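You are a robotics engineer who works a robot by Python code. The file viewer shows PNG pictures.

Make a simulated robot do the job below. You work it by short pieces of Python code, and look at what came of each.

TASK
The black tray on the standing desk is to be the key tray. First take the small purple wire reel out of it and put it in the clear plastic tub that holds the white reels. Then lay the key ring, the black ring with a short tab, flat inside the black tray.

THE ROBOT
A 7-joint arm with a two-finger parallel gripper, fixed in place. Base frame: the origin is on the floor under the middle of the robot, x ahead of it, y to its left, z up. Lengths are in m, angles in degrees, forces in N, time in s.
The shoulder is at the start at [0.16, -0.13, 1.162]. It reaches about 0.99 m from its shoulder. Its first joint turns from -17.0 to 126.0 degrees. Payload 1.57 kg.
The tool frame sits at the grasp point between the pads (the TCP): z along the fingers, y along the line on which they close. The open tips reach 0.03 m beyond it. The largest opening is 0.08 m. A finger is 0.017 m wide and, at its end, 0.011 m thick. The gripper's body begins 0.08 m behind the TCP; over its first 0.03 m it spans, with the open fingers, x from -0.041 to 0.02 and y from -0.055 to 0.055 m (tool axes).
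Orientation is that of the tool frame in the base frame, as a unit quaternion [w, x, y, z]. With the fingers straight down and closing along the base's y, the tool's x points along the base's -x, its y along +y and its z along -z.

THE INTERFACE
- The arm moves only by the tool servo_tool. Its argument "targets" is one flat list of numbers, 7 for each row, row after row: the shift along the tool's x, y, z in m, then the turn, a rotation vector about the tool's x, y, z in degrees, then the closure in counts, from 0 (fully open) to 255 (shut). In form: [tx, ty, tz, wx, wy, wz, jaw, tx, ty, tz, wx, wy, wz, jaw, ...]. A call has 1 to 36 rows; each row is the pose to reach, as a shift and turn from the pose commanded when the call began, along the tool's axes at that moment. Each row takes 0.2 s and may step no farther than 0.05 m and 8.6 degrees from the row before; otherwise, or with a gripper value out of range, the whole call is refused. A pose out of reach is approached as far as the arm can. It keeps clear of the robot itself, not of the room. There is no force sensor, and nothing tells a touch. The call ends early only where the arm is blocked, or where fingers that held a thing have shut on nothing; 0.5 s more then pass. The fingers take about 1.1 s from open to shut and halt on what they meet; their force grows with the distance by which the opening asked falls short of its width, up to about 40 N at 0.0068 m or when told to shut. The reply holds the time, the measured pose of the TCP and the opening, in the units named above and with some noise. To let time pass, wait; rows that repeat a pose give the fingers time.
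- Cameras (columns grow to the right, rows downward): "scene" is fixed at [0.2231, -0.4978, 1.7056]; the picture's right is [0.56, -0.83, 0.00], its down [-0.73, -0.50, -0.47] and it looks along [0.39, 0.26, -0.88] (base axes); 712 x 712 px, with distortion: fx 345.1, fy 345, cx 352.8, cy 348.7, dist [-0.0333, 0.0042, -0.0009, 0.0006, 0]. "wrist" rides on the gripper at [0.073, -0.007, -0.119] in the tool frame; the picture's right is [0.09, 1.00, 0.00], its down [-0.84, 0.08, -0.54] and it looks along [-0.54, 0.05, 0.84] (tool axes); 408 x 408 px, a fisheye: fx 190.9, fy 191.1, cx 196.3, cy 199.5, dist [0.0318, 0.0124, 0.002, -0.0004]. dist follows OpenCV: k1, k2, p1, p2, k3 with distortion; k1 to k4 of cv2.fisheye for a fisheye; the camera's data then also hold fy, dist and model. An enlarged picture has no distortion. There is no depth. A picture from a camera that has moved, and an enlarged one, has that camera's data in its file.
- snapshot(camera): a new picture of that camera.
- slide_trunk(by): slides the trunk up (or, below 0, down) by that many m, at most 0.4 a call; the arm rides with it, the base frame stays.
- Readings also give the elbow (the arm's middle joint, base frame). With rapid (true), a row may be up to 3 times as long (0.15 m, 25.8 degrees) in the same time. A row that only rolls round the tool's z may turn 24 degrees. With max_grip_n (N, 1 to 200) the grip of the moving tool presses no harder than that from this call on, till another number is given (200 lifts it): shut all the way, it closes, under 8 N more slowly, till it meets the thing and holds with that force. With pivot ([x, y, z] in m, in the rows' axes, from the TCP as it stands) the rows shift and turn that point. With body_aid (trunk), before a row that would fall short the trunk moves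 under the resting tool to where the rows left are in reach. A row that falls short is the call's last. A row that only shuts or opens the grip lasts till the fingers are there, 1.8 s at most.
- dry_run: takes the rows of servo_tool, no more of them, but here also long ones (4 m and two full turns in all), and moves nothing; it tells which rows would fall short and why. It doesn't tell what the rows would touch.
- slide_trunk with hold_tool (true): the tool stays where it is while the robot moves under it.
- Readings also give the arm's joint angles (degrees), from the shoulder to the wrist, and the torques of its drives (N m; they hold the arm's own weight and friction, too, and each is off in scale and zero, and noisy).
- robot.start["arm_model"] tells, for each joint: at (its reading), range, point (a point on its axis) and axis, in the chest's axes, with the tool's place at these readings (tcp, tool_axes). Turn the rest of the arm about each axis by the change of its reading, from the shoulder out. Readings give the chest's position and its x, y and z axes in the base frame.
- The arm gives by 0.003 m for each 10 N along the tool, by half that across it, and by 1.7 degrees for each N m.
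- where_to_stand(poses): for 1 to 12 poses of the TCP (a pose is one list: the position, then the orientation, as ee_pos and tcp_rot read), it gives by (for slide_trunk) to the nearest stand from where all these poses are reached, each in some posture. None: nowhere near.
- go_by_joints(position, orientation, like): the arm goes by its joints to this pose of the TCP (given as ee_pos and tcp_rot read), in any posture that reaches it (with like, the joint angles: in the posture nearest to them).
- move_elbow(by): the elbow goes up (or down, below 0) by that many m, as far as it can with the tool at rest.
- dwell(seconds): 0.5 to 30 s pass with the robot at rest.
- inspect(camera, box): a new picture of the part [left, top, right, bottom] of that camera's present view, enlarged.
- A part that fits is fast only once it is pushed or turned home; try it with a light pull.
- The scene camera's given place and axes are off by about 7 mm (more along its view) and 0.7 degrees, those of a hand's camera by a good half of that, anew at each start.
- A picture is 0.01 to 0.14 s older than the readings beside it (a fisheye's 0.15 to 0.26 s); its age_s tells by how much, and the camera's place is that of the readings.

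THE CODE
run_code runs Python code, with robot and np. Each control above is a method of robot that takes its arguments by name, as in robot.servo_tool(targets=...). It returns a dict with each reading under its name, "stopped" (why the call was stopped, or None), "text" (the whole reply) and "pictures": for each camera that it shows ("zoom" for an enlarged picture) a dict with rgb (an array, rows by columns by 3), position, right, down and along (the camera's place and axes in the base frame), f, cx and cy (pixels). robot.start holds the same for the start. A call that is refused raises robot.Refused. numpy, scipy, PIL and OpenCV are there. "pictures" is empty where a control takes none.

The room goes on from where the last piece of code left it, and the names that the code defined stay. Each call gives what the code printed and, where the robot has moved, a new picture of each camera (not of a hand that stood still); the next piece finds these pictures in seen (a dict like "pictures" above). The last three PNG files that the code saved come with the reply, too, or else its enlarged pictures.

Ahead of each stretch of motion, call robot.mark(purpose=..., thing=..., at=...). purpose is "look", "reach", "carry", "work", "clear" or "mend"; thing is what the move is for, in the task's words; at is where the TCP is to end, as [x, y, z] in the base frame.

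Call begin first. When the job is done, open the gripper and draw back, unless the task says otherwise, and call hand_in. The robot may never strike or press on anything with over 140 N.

Request:
begin()

```text
The code runs in /workdir/runs/start0.
t: 0.0
ee_pos: [0.5115, -0.0252, 1.2837]
tcp_rot: [0.0, 0.0, 1.0, 0.0]
width: 0.08
joint angles: [36.2, -5.9, 48.7, 109.2, 4.6, 74.8, 11.1]
joint torques: [0.58, -4.11, 0.48, -8.6, -0.13, 0.16, 0.0]
elbow: [0.1663, -0.0956, 1.5671]
trunk travel left (down, up): [-0.737, 0.053]
chest position: [0.1602, 0.001, 1.1625]
chest axes: [[1.0, -0.0002, -0.0003], [0.0002, 1.0, -0.0003], [0.0003, 0.0003, 1.0]]
at 0 s; pictures: scene, wrist
```

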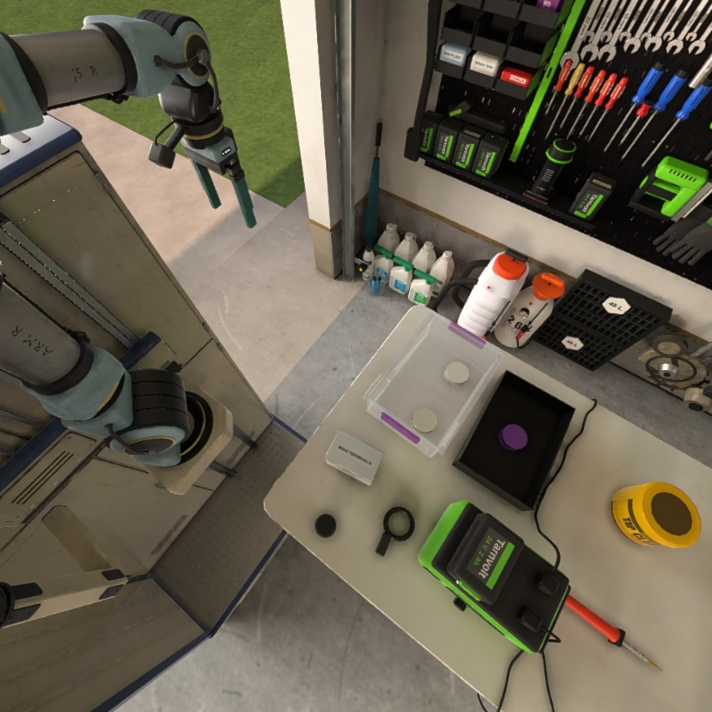

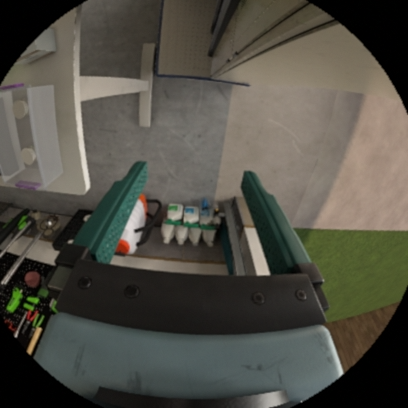

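```python
import cv2
from PIL import Image
s=robot.start
print(s.keys())
print(s['arm_model'])
for k,v in s['pictures'].items():
    print(k,{a:b for a,b in v.items() if a!='rgb'})
Z={}
for n,b in dict(a=[350,290,600,540],b=[300,440,460,600],c=[470,395,560,485]).items():
    r=robot.inspect(camera='scene',box=b)
    p=r['pictures']['zoom'];Z[n]=p
    print(r['text'],p['rgb'].shape,{a:b for a,b in p.items() if a!='rgb'})
    Image.fromarray(p['rgb']).save(n+'.png')
```

```text
dict_keys(['stopped', 'text', 't', 'ee_pos', 'tcp_rot', 'width', 'joint angles', 'joint torques', 'elbow', 'trunk travel left (down, up)', 'chest position', 'chest axes', 'pictures', 'arm_model'])
{'at': [36.24, -5.91, 48.69, 109.18, 4.6, 74.8, 11.1], 'range': [[-15.0, 124.0], [-18.0, 155.0], [-147.0, 147.0], [2.0, 147.0], [-164.0, 164.0], [-115.0, 115.0], [-172.0, 172.0]], 'point': [[-0.0004, -0.1303, -0.0996], [-0.0004, -0.1303, 0.0004], [-0.0105, -0.123, 0.1206], [0.004, -0.0974, 0.4037], [0.1217, -0.0712, 0.4113], [0.3517, -0.0261, 0.3476], [0.3517, -0.0261, 0.2776]], 'axis': [[0.0003, 0.0003, -1.0], [0.5912, 0.8066, 0.0004], [-0.0834, 0.0606, 0.9947], [-0.2123, 0.9742, -0.0772], [0.947, 0.1856, -0.2622], [-0.1923, 0.9813, 0.0002], [-0.0001, 0.0001, -1.0]], 'slides': [False, False, False, False, False, False, False], 'tcp': [0.3517, -0.0261, 0.1226], 'tool_axes': [[-1.0, 0.0002, 0.0001], [0.0002, 1.0, 0.0001], [-0.0001, 0.0001, -1.0]]}
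scene {'position': array([ 0.2231, -0.4978,  1.7056]), 'right': array([ 0.564 , -0.8258,  0.    ]), 'down': array([-0.7303, -0.4987, -0.4668]), 'along': array([ 0.3855,  0.2633, -0.8844]), 'f': 345.1, 'cx': 352.8, 'cy': 348.7, 'fy': 345.0, 'dist': array([-0.0333,  0.0042, -0.0009,  0.0006,  0.    ]), 'model': 'radial', 'age_s': 0.083}
wrist {'position': array([ 0.4391, -0.0307,  1.4046]), 'right': array([-9.230e-02,  9.957e-01, -8.000e-04]), 'down': array([0.837 , 0.078 , 0.5415]), 'along': array([ 0.5393,  0.0494, -0.8407]), 'f': 190.9, 'cx': 196.3, 'cy': 199.5, 'fy': 191.1, 'dist': array([ 0.0318,  0.0124,  0.002 , -0.0004]), 'model': 'fisheye', 'age_s': 0.192}
2.78 times; it has an f, cx and cy of its own (712, 712, 3) {'position': array([ 0.2231, -0.4978,  1.7056]), 'right': array([ 0.564 , -0.8258,  0.    ]), 'down': array([-0.7303, -0.4987, -0.4668]), 'along': array([ 0.3855,  0.2633, -0.8844]), 'f': 957.9, 'cx': 7.9, 'cy': 165.5, 'age_s': 0.083}
4.30 times; it has an f, cx and cy of its own (712, 712, 3) {'position': array([ 0.2231, -0.4978,  1.7056]), 'right': array([ 0.564 , -0.8258,  0.    ]), 'down': array([-0.7303, -0.4987, -0.4668]), 'along': array([ 0.3855,  0.2633, -0.8844]), 'f': 1485.5, 'cx': 236.6, 'cy': -394.5, 'age_s': 0.083}
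7.67 times; it has an f, cx and cy of its own (712, 712, 3) {'position': array([ 0.2231, -0.4978,  1.7056]), 'right': array([ 0.564 , -0.8258,  0.    ]), 'down': array([-0.7303, -0.4987, -0.4668]), 'along': array([ 0.3855,  0.2633, -0.8844]), 'f': 2646.3, 'cx': -902.8, 'cy': -354.7, 'age_s': 0.083}
at 0 s; pictures: a.png, b.png, c.png
```

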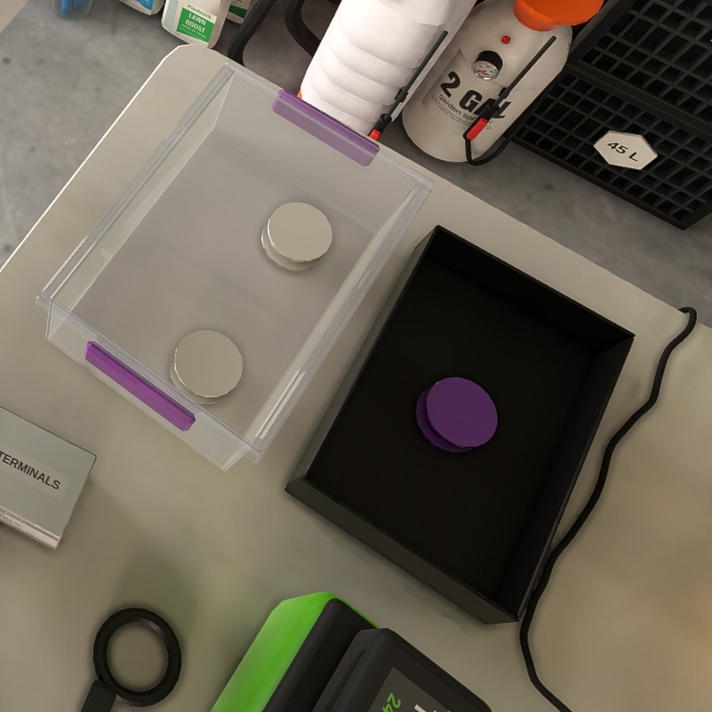

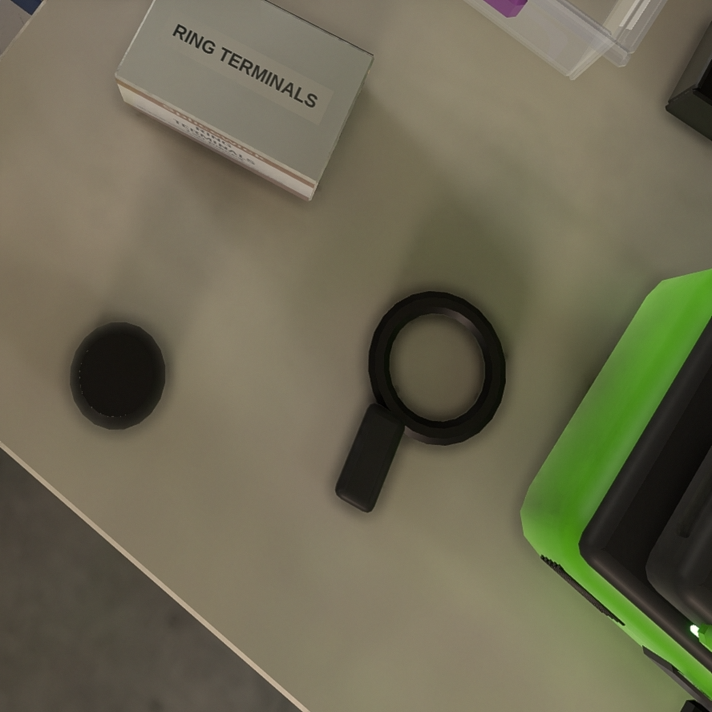

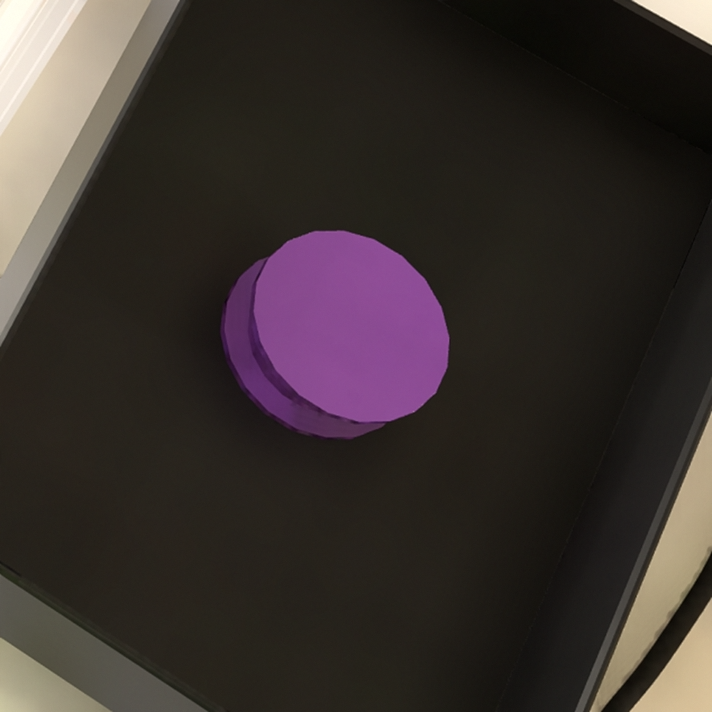

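```python
def ray(p,uv):
    uv=np.array(uv,float).reshape(-1,1,2)
    K=np.array([[p['f'],0,p['cx']],[0,p.get('fy',p['f']),p['cy']],[0,0,1]])
    if p.get('model')=='fisheye':
        n=cv2.fisheye.undistortPoints(uv,K,np.array(p['dist'],float))
    elif p.get('model')=='radial':
        n=cv2.undistortPoints(uv,K,np.array(p['dist'],float))
    else:
        n=cv2.undistortPoints(uv,K,None)
    n=n.reshape(-1,2)
    d=n[:,:1]*p['right']+n[:,1:]*p['down']+p['along']
    d/=np.linalg.norm(d,axis=1,keepdims=True)
    return d
def onz(p,uv,z):
    d=ray(p,uv);o=np.array(p['position'])
    return o+d*((z-o[2])/d[:,2:])
def tri(obs):
    A=np.zeros((3,3));b=np.zeros(3)
    for p,uv in obs:
        d=ray(p,uv)[0];M=np.eye(3)-np.outer(d,d);A+=M;b+=M@p['position']
    x=np.linalg.solve(A,b)
    e=[np.linalg.norm(np.cross(x-p['position'],ray(p,uv)[0])) for p,uv in obs]
    return x,e
def proj(p,X):
    X=np.array(X,float).reshape(-1,3)-p['position']
    c=np.stack([X@p['right'],X@p['down'],X@p['along']],1)
    K=np.array([[p['f'],0,p['cx']],[0,p.get('fy',p['f']),p['cy']],[0,0,1]])
    if p.get('model')=='fisheye':
        return cv2.fisheye.projectPoints(c.reshape(-1,1,3),np.zeros(3),np.zeros(3),K,np.array(p['dist'],float))[0].reshape(-1,2)
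    return cv2.projectPoints(c,np.zeros(3),np.zeros(3),K,np.array(p['dist'],float) if p.get('model')=='radial' else None)[0].reshape(-1,2)
np.set_printoptions(precision=4,suppress=True)
r=robot.inspect(camera='wrist',box=[0,70,130,200]);p=r['pictures']['zoom'];Z['w']=p
print(r['text'],{a:b for a,b in p.items() if a!='rgb'})
Image.fromarray(p['rgb']).resize((816,816),Image.LANCZOS).save('w.png')
r=robot.inspect(camera='scene',box=[110,60,290,240]);p=r['pictures']['zoom'];Z['g']=p
Image.fromarray(p['rgb']).save('g.png')
```

```text
0.99 times; it has an f, cx and cy of its own {'position': array([ 0.4391, -0.0307,  1.4046]), 'right': array([-0.0923,  0.9957, -0.0008]), 'down': array([0.837 , 0.078 , 0.5415]), 'along': array([ 0.5393,  0.0494, -0.8407]), 'f': 189.9, 'cx': 407.1, 'cy': 407.1, 'age_s': 0.192}
at 0 s; pictures: w.png, g.png
```

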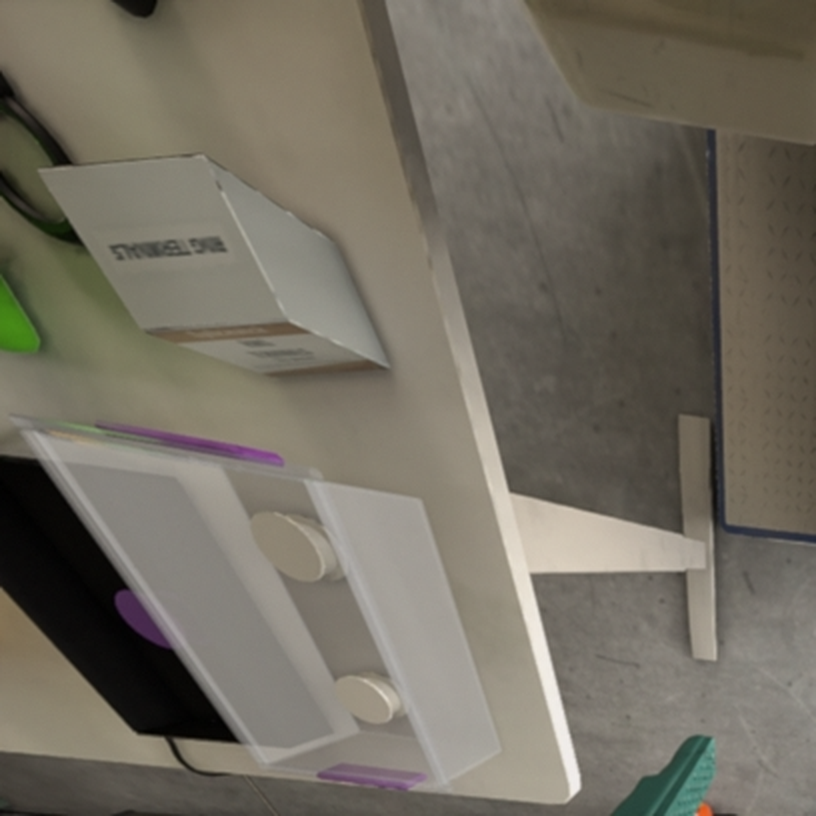

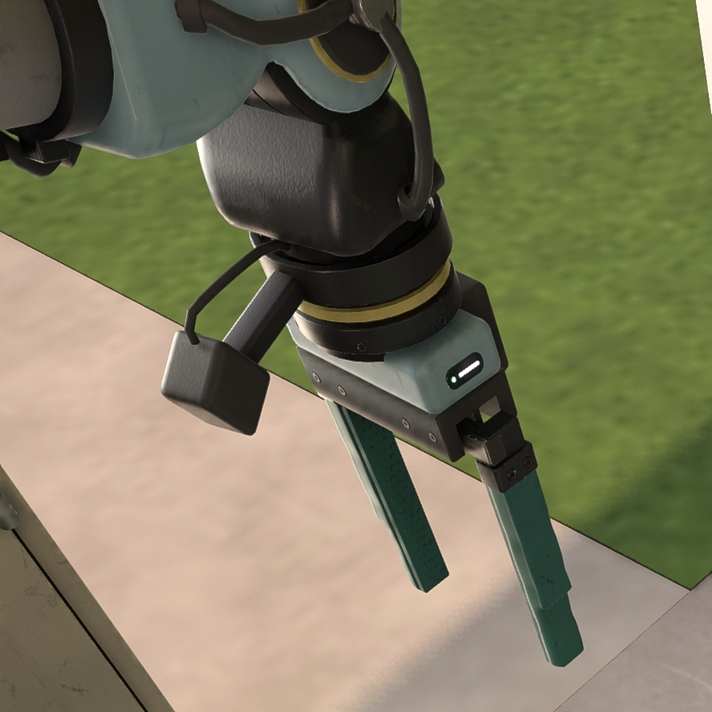

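```python
w=lambda u,v:((u+.5)/2-.5,(v+.5)/2-.5)
S=s['pictures']['scene']
for n,o in dict(wr1=[(Z['a'],(208,364)),(Z['w'],w(289,546))],wr2=[(Z['a'],(299,231)),(Z['w'],w(363,698))],
 b1=[(Z['b'],(116,76)),(Z['w'],w(203,155))],b2=[(Z['b'],(319,183)),(Z['w'],w(40,170))],b3=[(Z['b'],(373,55)),(Z['w'],w(144,329))],
 b1b=[(Z['b'],(123,100)),(Z['w'],w(333,238))],
 tubrim1=[(Z['a'],(37,299)),(Z['w'],w(318,468))],tubrim2=[(Z['a'],(258,461)),(Z['w'],w(10,417))],
 tubrim3=[(Z['a'],(434,185)),(Z['w'],w(262,768))],tubrim4=[(Z['a'],(228,60)),(Z['w'],w(448,788))],
 tubb1=[(Z['a'],(48,339)),(Z['w'],w(421,498))],
 tray_far=[(Z['a'],(634,336)),(Z['w'],w(138,735))],
 ).items():
    print(n,*tri(o))
print(proj(Z['g'],[[.5115,-.0252-.04,1.2537],[.5115,-.0252+.04,1.2537],[.5115,-.0252-.051,1.2537],[.5115,-.0252+.051,1.2537]]))
```

```text
wr1 [ 0.4718 -0.505   0.9898] [np.float64(0.007833066436102251), np.float64(0.007833066436102144)]
wr2 [ 0.6093 -0.5136  0.9902] [np.float64(0.008399249233647014), np.float64(0.00839924923364711)]
b1 [ 0.287  -0.3831  1.0367] [np.float64(0.006982184988563445), np.float64(0.006982184988563484)]
b2 [ 0.2997 -0.48    1.0342] [np.float64(0.0076222494557579385), np.float64(0.007622249455757897)]
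b3 [ 0.3571 -0.4713  1.0351] [np.float64(0.007722321065755715), np.float64(0.007722321065755686)]
b1b [ 0.2861 -0.3811  0.9718] [np.float64(0.00787329397599178), np.float64(0.007873293975991773)]
tubrim1 [ 0.4199 -0.3802  1.0572] [np.float64(0.008720833845072917), np.float64(0.008720833845072872)]
tubrim2 [ 0.41   -0.5627  1.0584] [np.float64(0.0065136535988229004), np.float64(0.006513653598823162)]
tubrim3 [ 0.667  -0.5801  1.0553] [np.float64(0.006734536789950448), np.float64(0.006734536789950594)]
tubrim4 [ 0.6746 -0.3984  1.0584] [np.float64(0.009145622044679232), np.float64(0.00914562204467926)]
tubb1 [ 0.4256 -0.3898  0.9673] [np.float64(0.008592368274622423), np.float64(0.008592368274622406)]
tray_far [ 0.6649 -0.759   1.0095] [np.float64(0.0060619339066481075), np.float64(0.0060619339066482585)]
[[543.5746 674.8292]
 [424.3203 609.427 ]
 [560.6039 684.1685]
 [408.5285 600.7664]]
at 0 s; pictures: none, as the robot has not moved
```

```python
def zoom(n,cam,box,scale=None,gamma=None):
    r=robot.inspect(camera=cam,box=box);p=r['pictures']['zoom'];Z[n]=p
    im=p['rgb']
    if gamma: im=(255*(im/255.)**gamma).astype(np.uint8)
    im=Image.fromarray(im)
    if cam=='wrist': im=im.resize((816,816),Image.LANCZOS)
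    im.save(n+'.png');print(n,r['text'],p['f'],p['cx'],p['cy'],{k:r[k] for k in r if k in('ee_pos','tcp_rot')})
    return p
zoom('f0','scene',[195,175,265,245])
zoom('wf0','wrist',[120,110,270,260])
zoom('ring0','scene',[365,500,425,560],gamma=.55)
print(onz(Z['a'],[(438,226),(634,336),(519,620),(286,489)],1.015))
print(onz(Z['c'],[(351,326),(254,300),(449,345),(330,231),(370,422)],0.99))
print(onz(Z['b'],[(437,367),(369,367),(506,367),(437,291),(437,445),(354,503),(387,415),(522,520),(662,280)],0.975))
```

```text
f0 9.88 times; it has an f, cx and cy of its own 3411.2 1584.1 1741.7 {}
wf0 2.41 times; it has an f, cx and cy of its own 460.7 207.8 246.5 {}
ring0 11.46 times; it has an f, cx and cy of its own 3956.3 -133.5 -1748.3 {}
[[ 0.6709 -0.6028  1.015 ]
 [ 0.6686 -0.7585  1.015 ]
 [ 0.4354 -0.7563  1.015 ]
 [ 0.4236 -0.5938  1.015 ]]
[[ 0.5543 -0.6803  0.99  ]
 [ 0.5461 -0.656   0.99  ]
 [ 0.5643 -0.704   0.99  ]
 [ 0.5756 -0.6657  0.99  ]
 [ 0.5331 -0.6941  0.99  ]]
[[ 0.2798 -0.5653  0.975 ]
 [ 0.263  -0.5407  0.975 ]
 [ 0.2968 -0.5902  0.975 ]
 [ 0.3059 -0.5498  0.975 ]
 [ 0.2542 -0.5805  0.975 ]
 [ 0.2161 -0.5625  0.975 ]
 [ 0.2517 -0.5569  0.975 ]
 [ 0.2507 -0.624   0.975 ]
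 [ 0.3667 -0.6308  0.975 ]]
at 0 s; pictures: f0.png, wf0.png, ring0.png
```

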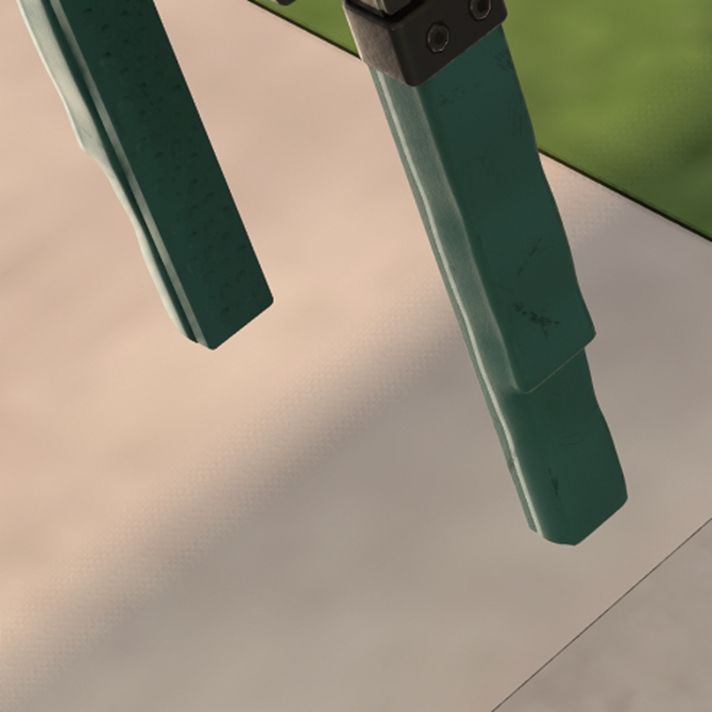

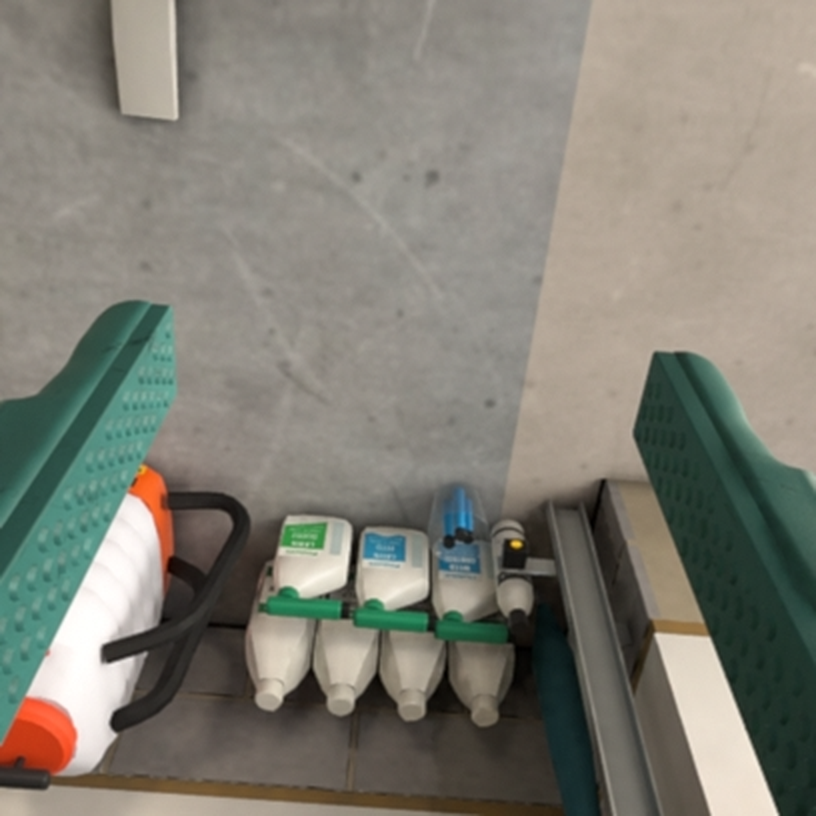

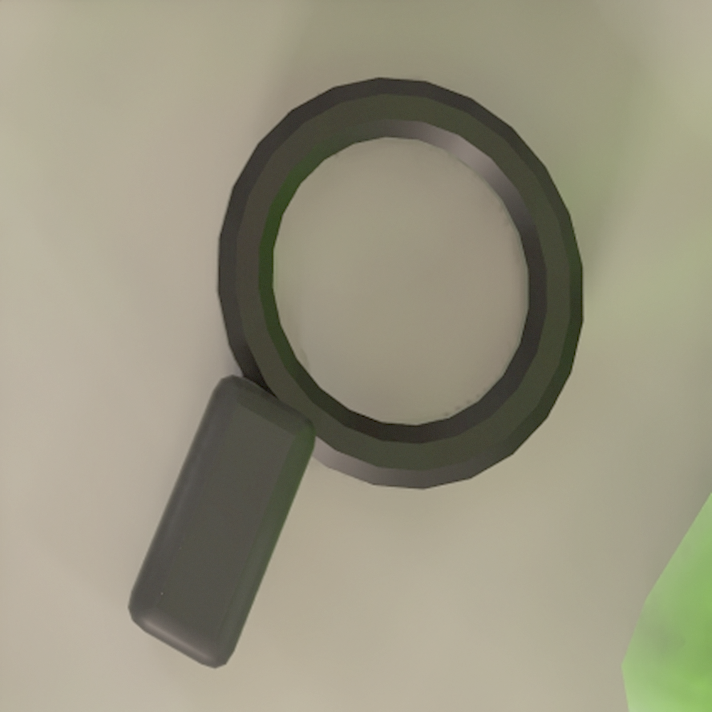

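```python
from scipy.spatial.transform import Rotation as Rot, Slerp
from scipy.optimize import least_squares
from scipy.interpolate import CubicSpline
def qR(q): return Rot.from_quat([q[1],q[2],q[3],q[0]])
def Rq(R): q=R.as_quat(); return [q[3],q[0],q[1],q[2]]
R0=qR([0,0,1,0])
def Ryaw(a): return Rot.from_euler('z',a,degrees=True)*R0
cmd=dict(p=np.array(s['ee_pos']),R=R0,j=0)
def mkrows(pts,R=None,jaw=None,vmax=0.042,nmin=3,rnd=0.04,jawspan=(0,1),rotspan=(0,1)):
    P=[cmd['p']]+[np.array(p,float) for p in pts]
    D=[P[0]]
    for i in range(1,len(P)-1):
        a,b,c=P[i-1],P[i],P[i+1]
        la,lc=np.linalg.norm(a-b),np.linalg.norm(c-b)
        A=b+(a-b)/la*min(rnd,la/2);C=b+(c-b)/lc*min(rnd,lc/2)
        for t in np.linspace(0,1,15): D.append((1-t)**2*A+2*t*(1-t)*b+t*t*C)
    D.append(P[-1]);D=np.array(D)
    L=np.r_[0,np.cumsum(np.linalg.norm(np.diff(D,axis=0),axis=1))]
    R=cmd['R'] if R is None else R; jaw=cmd['j'] if jaw is None else jaw
    rv=(cmd['R'].inv()*R).as_rotvec(degrees=True)
    n=nmin
    while True:
        t=np.arange(1,n+1);v=np.minimum(np.minimum(t/3.,(n+1-t)/4.),1);u=np.cumsum(v)/v.sum()
        ur=np.clip((u-rotspan[0])/(rotspan[1]-rotspan[0]),0,1)
        if np.diff(np.r_[0,u]).max()*L[-1]<=vmax and np.diff(np.r_[0,ur]).max()*np.linalg.norm(rv)<=8: break
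        n+=1
    rows=[]
    for a,ar in zip(u,ur):
        p=np.array([np.interp(a*L[-1],L,D[:,k]) for k in range(3)])
        aj=np.clip((a-jawspan[0])/(jawspan[1]-jawspan[0]),0,1)
        rows+= [float(x) for x in list(cmd['R'].inv().apply(p-cmd['p']))+list(rv*ar)]+[int(round(cmd['j']+(jaw-cmd['j'])*aj))]
    return rows,dict(p=P[-1],R=R,j=jaw)
def go(pts,kw={},**k):
    global last
    rows,c=mkrows(pts,**k)
    last=robot.servo_tool(targets=rows,**kw);cmd.update(c)
    print(len(rows)//7,'rows;',last['text'],'\nstopped',last['stopped'],'cmd',cmd['p'])
    return last
def dry(pts,**k):
    rows,c=mkrows(pts,**k);print(len(rows)//7,robot.dry_run(targets=rows)['text'])
# tool pose implied by the wrist camera
W0=s['pictures']['wrist']
print(R0.inv().apply(W0['position']-np.array(s['ee_pos'])))
for i in range(4):
    r=robot.snapshot(camera='wrist');print(r['text'],r['pictures']['wrist']['position'],r['pictures']['wrist']['along'])
tips=np.array([[.0085,.04,.03],[-.0085,.04,.03],[.0085,-.04,.03],[-.0085,-.04,.03]])
T=np.array(s['ee_pos'])+R0.apply(tips)
print(proj(Z['f0'],T));print(proj(Z['wf0'],T)*2+.5)
dry([[.55,-.68,1.12]])
print(robot.where_to_stand(poses=[[.55,-.68,1.12,0,0,1,0],[.55,-.68,1.0,0,0,1,0],[.54,-.46,1.0,0,0,1,0],[.54,-.46,1.14,0,0,1,0],[.28,-.565,1.0,0,0,1,0],[.28,-.565,1.14,0,0,1,0]])['text'])
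```

```text
[ 0.0724 -0.0055 -0.1209]
taken [ 0.4391 -0.0307  1.4046] [ 0.5393  0.0494 -0.8407]
taken [ 0.4391 -0.0307  1.4046] [ 0.5393  0.0494 -0.8407]
taken [ 0.4391 -0.0307  1.4046] [ 0.5393  0.0494 -0.8407]
taken [ 0.4391 -0.0307  1.4046] [ 0.5393  0.0494 -0.8407]
[[174.8664 419.236 ]
 [239.4838 367.3418]
 [489.7246 593.4   ]
 [553.2236 537.9478]]
[[638.7578 354.4819]
 [618.5706 437.7587]
 [184.4555 315.0195]
 [188.4722 402.3897]]
19 every row is in reach
by: 0.0
at 0 s; pictures: scene, wrist
```

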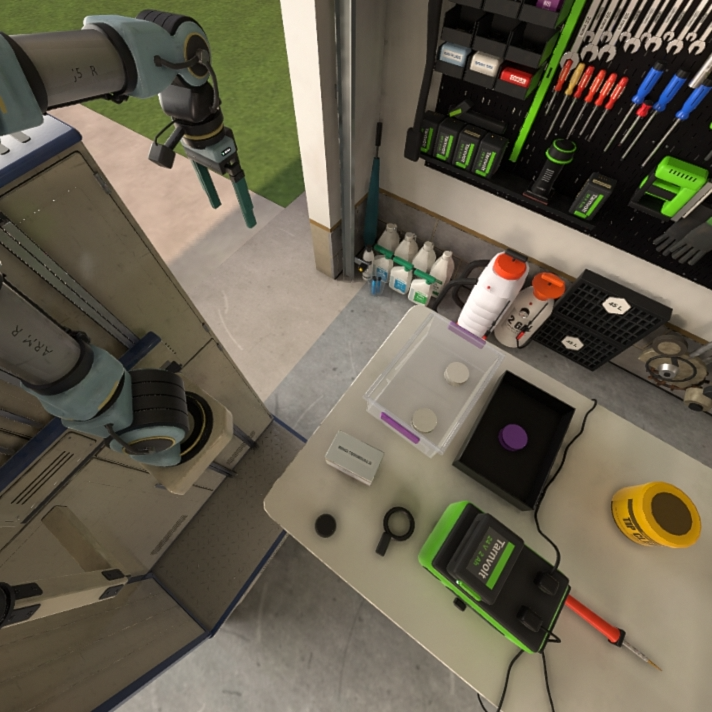

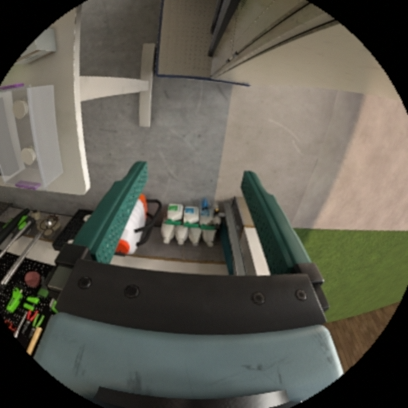

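```python
cmd['p']=np.array([.512,-.025,1.285])
robot.mark(purpose='reach',thing='small purple wire reel',at=[.541,-.68,1.12])
r=go([[.541,-.68,1.12]])
r1=r
print(r['pictures'].keys())
zoom('w1','wrist',[100,60,300,260])
zoom('s1','scene',[440,350,600,510])
```

```text
19 rows; t: 5.0
ee_pos: [0.5411, -0.6815, 1.1195]
tcp_rot: [-0.001, 0.0, 1.0, 0.0]
width: 0.08
joint angles: [63.3, 46.8, 16.2, 61.1, -12.3, 73.6, -48.5]
joint torques: [0.33, -24.2, 2.82, -8.23, -0.13, 0.18, 0.02]
elbow: [0.3145, -0.4105, 1.4118]
joints allow a turn about the tool's z of: [250.0, -140.0]
trunk travel left (down, up): [-0.737, 0.053]
chest position: [0.1602, -0.0004, 1.1603]
chest axes: [[1.0, 0.0, -0.0005], [0.0, 1.0, 0.0005], [0.0005, -0.0005, 1.0]] 
stopped None cmd [ 0.541 -0.68   1.12 ]
dict_keys([])
w1 1.54 times; it has an f, cx and cy of its own 294.8 194.6 294.1 {}
s1 4.30 times; it has an f, cx and cy of its own 1483.9 -375.6 -2.6 {}
at 5 s; pictures: scene, wrist, w1.png, s1.png
```

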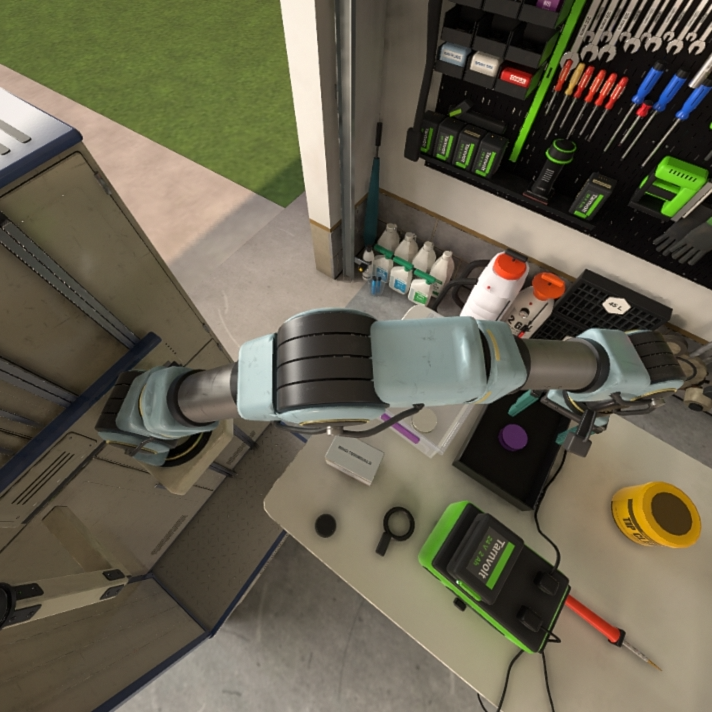

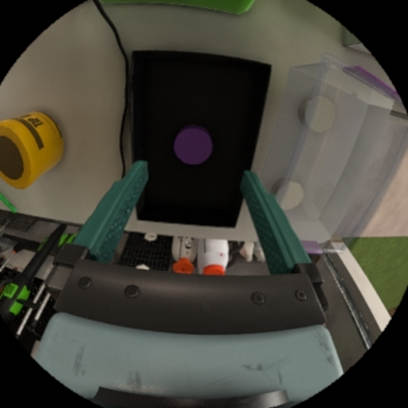

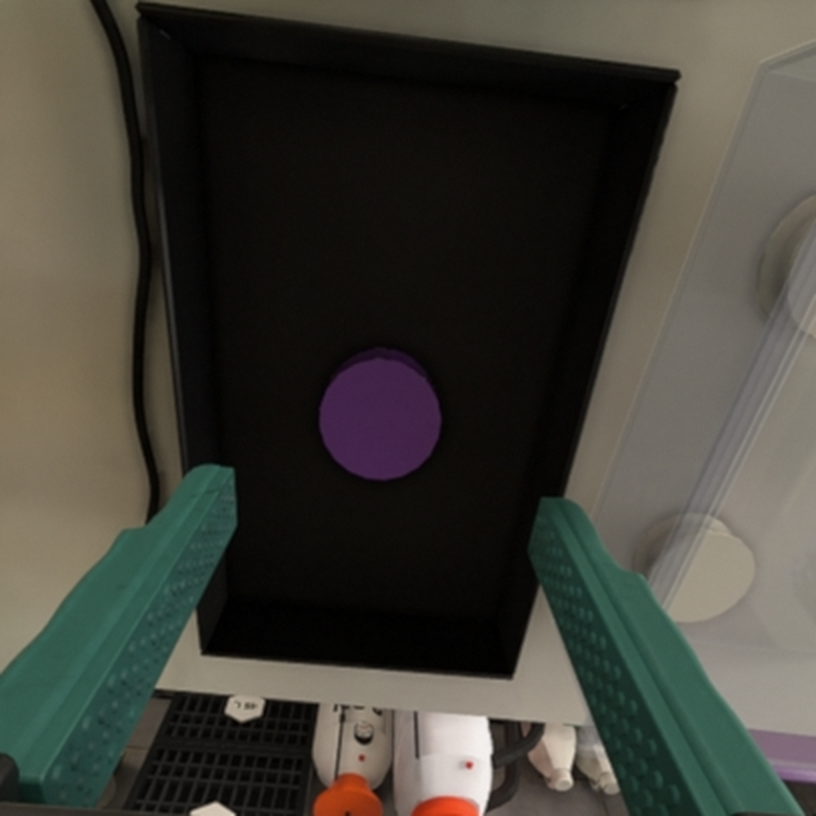

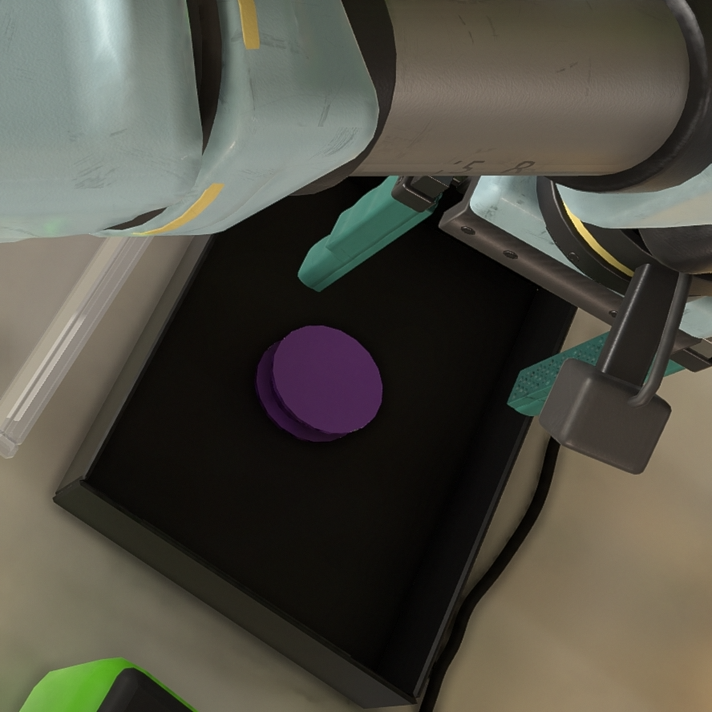

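```python
def adj(p,x):
    q=dict(p)
    if np.allclose(p['position'],S['position']):
        dR=Rot.from_rotvec(x[3:6]);q['position']=p['position']+x[:3]
    else:
        M=np.stack([p['right'],p['down'],p['along']],1)
        dR=Rot.from_rotvec(M@x[9:12]);q['position']=p['position']+M@x[6:9]
    for k in('right','down','along'):q[k]=dR.apply(p[k])
    return q
OBS=dict(wr1=[('a',(208,364)),('w',w(289,546))],wr2=[('a',(299,231)),('w',w(363,698)),('w1',w(701,575))],
 b1=[('b',(116,76)),('w',w(203,155))],b2=[('b',(319,183)),('w',w(40,170))],b3=[('b',(373,55)),('w',w(144,329))],
 b1b=[('b',(123,100)),('w',w(333,238))],
 tubrim1=[('a',(37,299)),('w',w(318,468))],tubrim2=[('a',(258,461)),('w',w(10,417))],
 tubb1=[('a',(48,339)),('w',w(421,498))],tubb2=[('a',(225,470)),('w1',w(761,63))],
 t_fm=[('a',(634,336)),('w',w(138,735)),('w1',w(201,654))],t_fp=[('a',(438,226)),('w1',w(513,679))],
 t_np=[('s1',(79,481)),('w1',w(680,72))],t_nm=[('s1',(416,703)),('w1',w(137,2))],
 purple=[('c',(351,326)),('w1',w(380,420))])
P0=np.array([.512,-.025,1.285]);P1=np.array([.541,-.6805,1.1197])
TIP=[('f0',P0,R0,0,(213,350)),('f0',P0,R0,1,(273,300)),('f0',P0,R0,2,(532,530)),
 ('s1',P1,R0,0,(318,292)),('s1',P1,R0,2,(507,403)),('s1',P1,R0,3,(522,372)),
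 ('wf0',P0,R0,0,w(655,351)),('wf0',P0,R0,1,w(634,435)),('wf0',P0,R0,2,w(170,306)),('wf0',P0,R0,3,w(176,395))]
print(Z['w1']['position']-P1,Z['w']['position']-P0,Z['w1']['along'])
mount=np.array([.073,-.007,-.119])
Mw=R0.inv().apply(np.stack([W0['right'],W0['down'],W0['along']]))
def setpose(n,P,R):
    Z[n]=dict(Z[n]);Z[n]['position']=P+R.apply(mount)
for n in('w','wf0'):setpose(n,P0,R0)
setpose('w1',P1,R0)
def ba():
    global X,PT
    names=list(OBS)
    x0=np.r_[np.zeros(15),np.concatenate([tri([(Z[a],u) for a,u in OBS[n]])[0] for n in names])]
    def res(x,show=False):
        C={k:adj(Z[k],x) for k in Z};r=[]
        def e(a,Xp,u):
            sg=1.0 if Z[a]['rgb'].shape[0]<500 else max(1.2,Z[a]['f']/1200)
            return (proj(C[a],Xp)[0]-u)/sg
        for i,n in enumerate(names):
            for a,u in OBS[n]:
                r+=list(e(a,x[15+3*i:18+3*i],u))
                if show:print(n,a,x[15+3*i:18+3*i],np.round(r[-2:],1))
        for a,P,R,k,u in TIP:
            t=tips[k]+np.sign(tips[k])*x[12:15]
            r+=list(e(a,P+R.apply(t),u))
            if show:print('tip',a,k,np.round(r[-2:],1))
        r+=list(x[:3]/.007)+list(x[3:6]/.012)+list(x[6:9]/.004)+list(x[9:12]/.007)+list(x[12:15]/[.001,.001,.002])
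        return np.array(r)
    o=least_squares(res,x0,loss='soft_l1',x_scale=.01);X=o.x;res(X,True);print(X[:15])
    PT={n:X[15+3*i:18+3*i] for i,n in enumerate(names)}
ba()
```

```text
[-0.0734 -0.0068  0.1201] [-0.0729 -0.0057  0.1196] [ 0.539   0.0493 -0.8408]
wr1 a [ 0.4727 -0.51    0.9811] [-0.  0.]
wr1 w [ 0.4727 -0.51    0.9811] [-0.   0.1]
wr2 a [ 0.6115 -0.5165  0.9828] [-0.3  0.6]
wr2 w [ 0.6115 -0.5165  0.9828] [-0.   0.4]
wr2 w1 [ 0.6115 -0.5165  0.9828] [0.  0.5]
b1 b [ 0.2836 -0.3891  1.0258] [ 0.3 -0.2]
b1 w [ 0.2836 -0.3891  1.0258] [ 0.4 -0.6]
b2 b [ 0.2979 -0.4873  1.0248] [-0.2  0.1]
b2 w [ 0.2979 -0.4873  1.0248] [-0.3  0.5]
b3 b [ 0.3562 -0.4775  1.0261] [-0.1  0.1]
b3 w [ 0.3562 -0.4775  1.0261] [-0.2  0.4]
b1b b [ 0.2827 -0.3877  0.9597] [-0.1  0. ]
b1b w [ 0.2827 -0.3877  0.9597] [-0.1  0.2]
tubrim1 a [ 0.4196 -0.3843  1.0487] [-0.5  0.4]
tubrim1 w [ 0.4196 -0.3843  1.0487] [-0.4  1.2]
tubrim2 a [ 0.4104 -0.5689  1.0502] [ 0.3 -0.3]
tubrim2 w [ 0.4104 -0.5689  1.0502] [ 0.2 -0.7]
tubb1 a [ 0.4251 -0.3944  0.957 ] [-0.2  0.2]
tubb1 w [ 0.4251 -0.3944  0.957 ] [-0.2  0.4]
tubb2 a [ 0.4167 -0.561   0.9591] [-0.  -0.1]
tubb2 w1 [ 0.4167 -0.561   0.9591] [-0.  -0.1]
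t_fm a [ 0.6691 -0.7633  1.0038] [ 0.4 -0.8]
t_fm w [ 0.6691 -0.7633  1.0038] [-0.1 -0.5]
t_fm w1 [ 0.6691 -0.7633  1.0038] [ 0.1 -0.8]
t_fp a [ 0.6663 -0.6047  1.0079] [ 0.3 -0.3]
t_fp w1 [ 0.6663 -0.6047  1.0079] [ 0.2 -0.5]
t_np s1 [ 0.4304 -0.6043  1.005 ] [0.1 0.7]
t_np w1 [ 0.4304 -0.6043  1.005 ] [0.5 0.5]
t_nm s1 [ 0.4306 -0.7633  1.0058] [-0.5 -0.2]
t_nm w1 [ 0.4306 -0.7633  1.0058] [-0.8  0. ]
purple c [ 0.5485 -0.6838  0.9845] [ 0.  -0.1]
purple w1 [ 0.5485 -0.6838  0.9845] [-0.  -0.1]
tip f0 0 [-0.4 -0.1]
tip f0 1 [0.4 0.1]
tip f0 2 [ 0.2 -0.1]
tip s1 0 [ 0.4 -0.2]
tip s1 2 [0.4 0.9]
tip s1 3 [-0.6 -0.8]
tip wf0 0 [0.2 0.2]
tip wf0 1 [-0.1  0. ]
tip wf0 2 [ 0.5 -0. ]
tip wf0 3 [-0.3 -0.4]
[-0.0053 -0.0027  0.0013 -0.0041  0.0067  0.0106  0.0015  0.0015  0.0048
 -0.0031 -0.0015 -0.007  -0.0003  0.001  -0.0004]
at 5 s; pictures: none, as the robot has not moved
```

```python
C=lambda n:adj(Z[n],X)
def circ(P):
    A=np.c_[2*P[:,:2],np.ones(len(P))];b=(P[:,:2]**2).sum(1);c=np.linalg.lstsq(A,b,rcond=None)[0]
    return c[:2],np.sqrt(c[2]+c[0]**2+c[1]**2)
top=[(254,300),(449,345),(330,231),(370,422),(290,240),(421,278),(418,409),(290,386),(268,258),(442,380)]
c,rad=circ(onz(C('c'),top,.9845));print(c,rad)
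print(circ(onz(C('w1'),[w(319,418),w(441,420),w(380,480),w(380,357)],.9845)))
bot=[(221,330),(228,365),(245,394),(290,428),(340,438),(228,293)]
for z in(.958,.960,.962,.964,.966):
    print(z,np.linalg.norm(onz(C('c'),bot,z)[:,:2]-c,axis=1))
print(onz(C('a'),[(37,299),(258,461),(434,185),(228,60)],1.05))
print(circ(onz(C('ring0'),[(218,270),(583,290),(400,78),(410,488),(540,453),(518,130),(275,128)],.963)))
print(onz(C('ring0'),[(128,612),(222,670),(228,373),(318,428)],.965))
print(onz(C('b'),[(522,520),(662,280),(527,545)],.96),onz(C('b'),[(522,520),(662,280)],1.0))
```

```text
[ 0.5487 -0.6836] 0.025827579096002147
(array([ 0.5494, -0.6837]), np.float64(0.02629955812591203))
0.958 [0.0247 0.0247 0.0247 0.0245 0.0251 0.0252]
0.96 [0.0254 0.0256 0.0256 0.0253 0.0254 0.0256]
0.962 [0.0262 0.0265 0.0266 0.026  0.0257 0.0261]
0.964 [0.027  0.0274 0.0275 0.0268 0.026  0.0265]
0.966 [0.0278 0.0284 0.0285 0.0275 0.0264 0.027 ]
[[ 0.4197 -0.3846  1.05  ]
 [ 0.4102 -0.5688  1.05  ]
 [ 0.6691 -0.5819  1.05  ]
 [ 0.6794 -0.3975  1.05  ]]
(array([ 0.2713, -0.5723]), np.float64(0.030954542090426935))
[[ 0.2052 -0.5603  0.965 ]
 [ 0.2071 -0.5771  0.965 ]
 [ 0.2431 -0.5553  0.965 ]
 [ 0.2448 -0.5717  0.965 ]]
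[[ 0.2424 -0.6323  0.96  ]
 [ 0.3609 -0.6379  0.96  ]
 [ 0.2357 -0.6386  0.96  ]] [[ 0.2411 -0.6253  1.    ]
 [ 0.3532 -0.6306  1.    ]]
at 5 s; pictures: none, as the robot has not moved
```

```python
robot.mark(purpose='reach',thing='small purple wire reel',at=[.549,-.6835,.996])
go([[.549,-.6835,1.05],[.549,-.6835,.996]],vmax=.025)
def grip(j,**kw):
    global last
    last=robot.servo_tool(targets=[0,0,0,0,0,0,j],**kw);cmd['j']=j;print(last['text'],last['stopped'])
if last['stopped'] is None:
    grip(255,max_grip_n=15)
zoom('w2','wrist',[120,100,280,260],gamma=.7)
zoom('s2','scene',[470,390,560,480],gamma=.7)
```

```text
8 rows; t: 7.2
ee_pos: [0.5492, -0.6836, 0.9962]
tcp_rot: [-0.001, 0.0, 1.0, 0.0]
width: 0.08
joint angles: [62.3, 54.6, 14.5, 66.5, -13.6, 60.5, -47.0]
joint torques: [0.57, -25.66, 2.52, -7.1, -0.14, 0.09, 0.03]
elbow: [0.3326, -0.4365, 1.3659]
joints allow a turn about the tool's z of: [250.0, -140.0]
trunk travel left (down, up): [-0.737, 0.053]
chest position: [0.1602, -0.0004, 1.1603]
chest axes: [[1.0, 0.0, -0.0005], [0.0, 1.0, 0.0006], [0.0005, -0.0006, 1.0]] 
stopped None cmd [ 0.549  -0.6835  0.996 ]
t: 9.9
ee_pos: [0.5489, -0.6836, 0.9948]
tcp_rot: [-0.001, 0.0, 1.0, 0.001]
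width: 0.0495
joint angles: [62.4, 54.6, 14.5, 66.5, -13.6, 60.6, -47.1]
joint torques: [-0.03, -24.81, 2.71, -7.81, -0.09, 0.2, -0.07]
elbow: [0.3295, -0.4374, 1.362]
joints allow a turn about the tool's z of: [250.0, -140.0]
trunk travel left (down, up): [-0.737, 0.053]
chest position: [0.1602, -0.0004, 1.1603]
chest axes: [[1.0, 0.0, -0.0005], [0.0, 1.0, 0.0006], [0.0005, -0.0006, 1.0]] None
w2 2.21 times; it has an f, cx and cy of its own 421.1 193.2 258.2 {}
s2 7.67 times; it has an f, cx and cy of its own 2646.3 -902.8 -316.0 {}
at 10 s; pictures: scene, wrist, w2.png, s2.png
```

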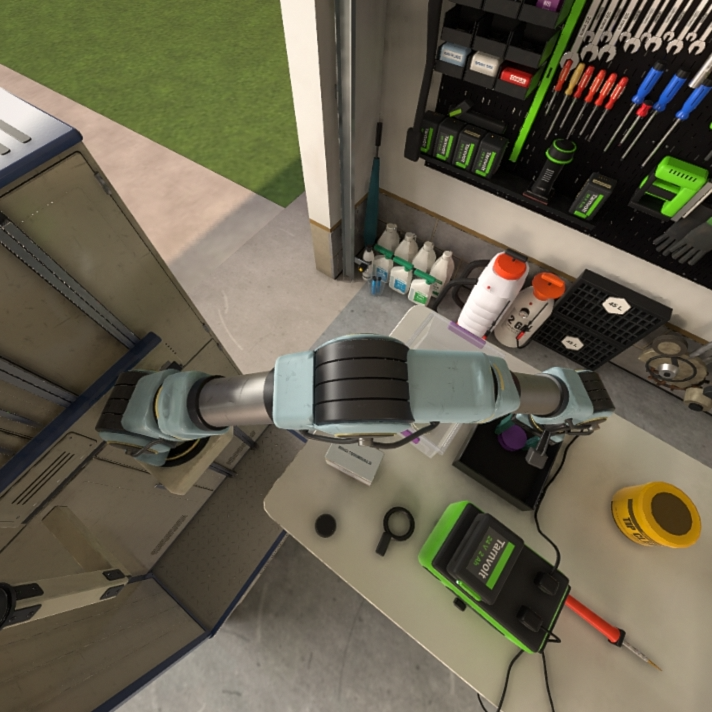

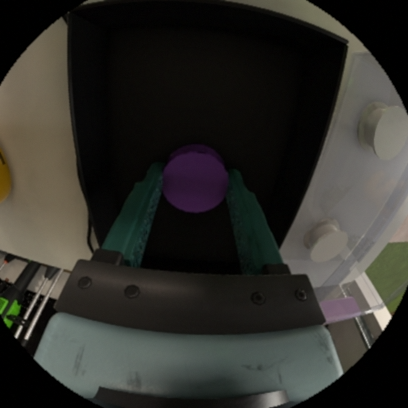

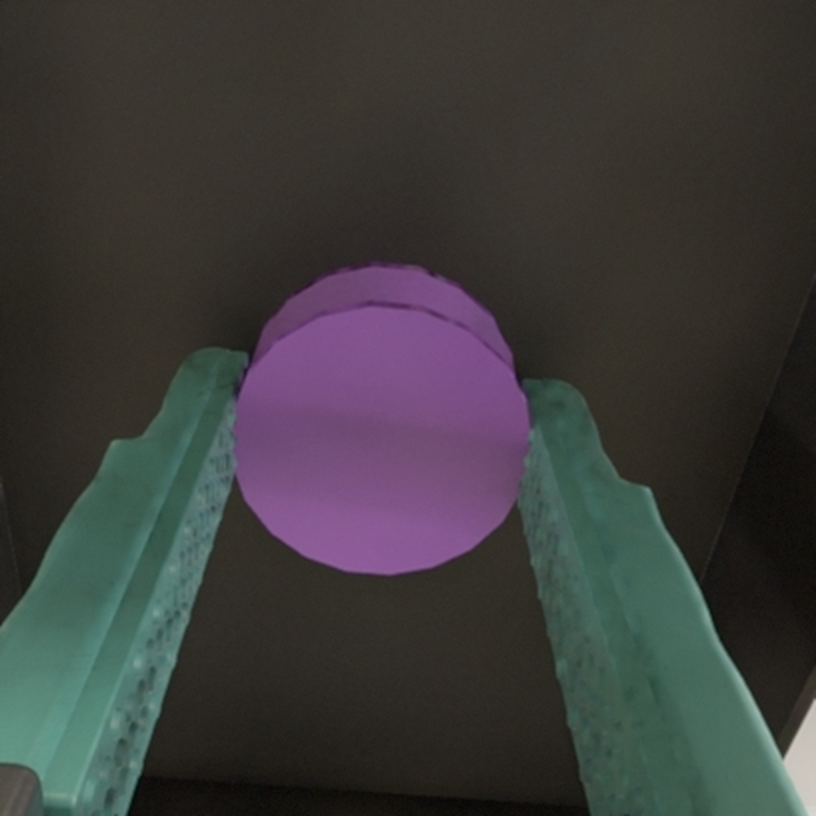

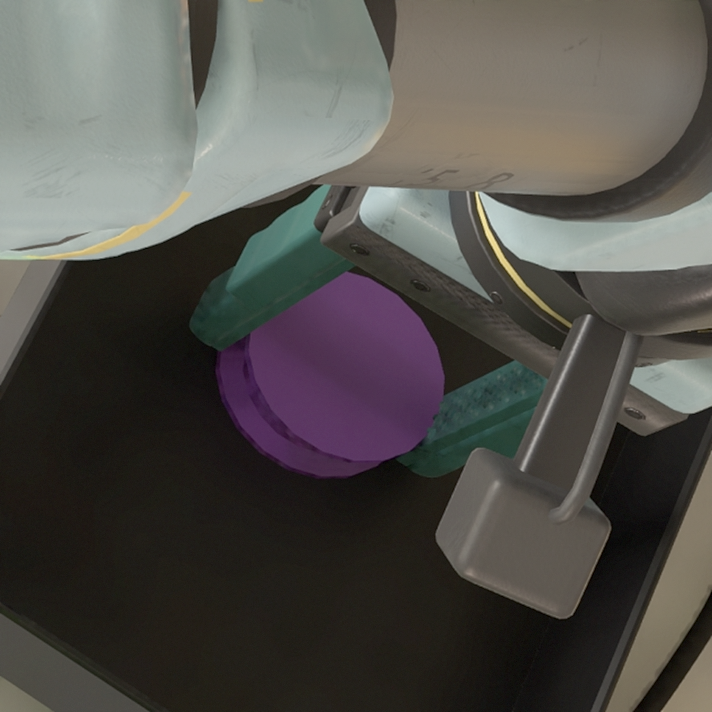

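```python
path=[[.549,-.6835,1.135],[.544,-.464,1.135],[.544,-.464,.9965]]
dry(path,vmax=.035,rnd=.05)
robot.mark(purpose='carry',thing='small purple wire reel',at=path[-1])
go(path,vmax=.035,rnd=.05)
zoom('w3','wrist',[120,100,280,260])
zoom('s3','scene',[370,330,490,450])
```

```text
16 every row is in reach
16 rows; t: 12.5
ee_pos: [0.5455, -0.5481, 1.1346]
tcp_rot: [0.0, 0.0, 1.0, -0.001]
width: 0.0316
joint angles: [60.2, 30.8, 18.8, 88.1, -10.8, 62.7, -38.8]
joint torques: [1.13, -19.85, 2.7, -7.48, -0.02, 0.14, -0.06]
elbow: [0.2866, -0.3325, 1.4892]
joints allow a turn about the tool's z of: [260.0, -170.0]
trunk travel left (down, up): [-0.737, 0.053]
chest position: [0.1602, -0.0002, 1.1608]
chest axes: [[1.0, 0.0001, -0.0005], [-0.0001, 1.0, 0.0004], [0.0005, -0.0004, 1.0]]
stopped in row 9: the held thing left the tool; the commanded pose is now the measured one 
stopped stopped in row 9: the held thing left the tool; the commanded pose is now the measured one cmd [ 0.544  -0.464   0.9965]
w3 2.21 times; it has an f, cx and cy of its own 421.1 193.2 258.2 {}
s3 5.88 times; it has an f, cx and cy of its own 2029.8 -101.4 110.2 {}
at 13 s; pictures: scene, wrist, w3.png, s3.png
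```

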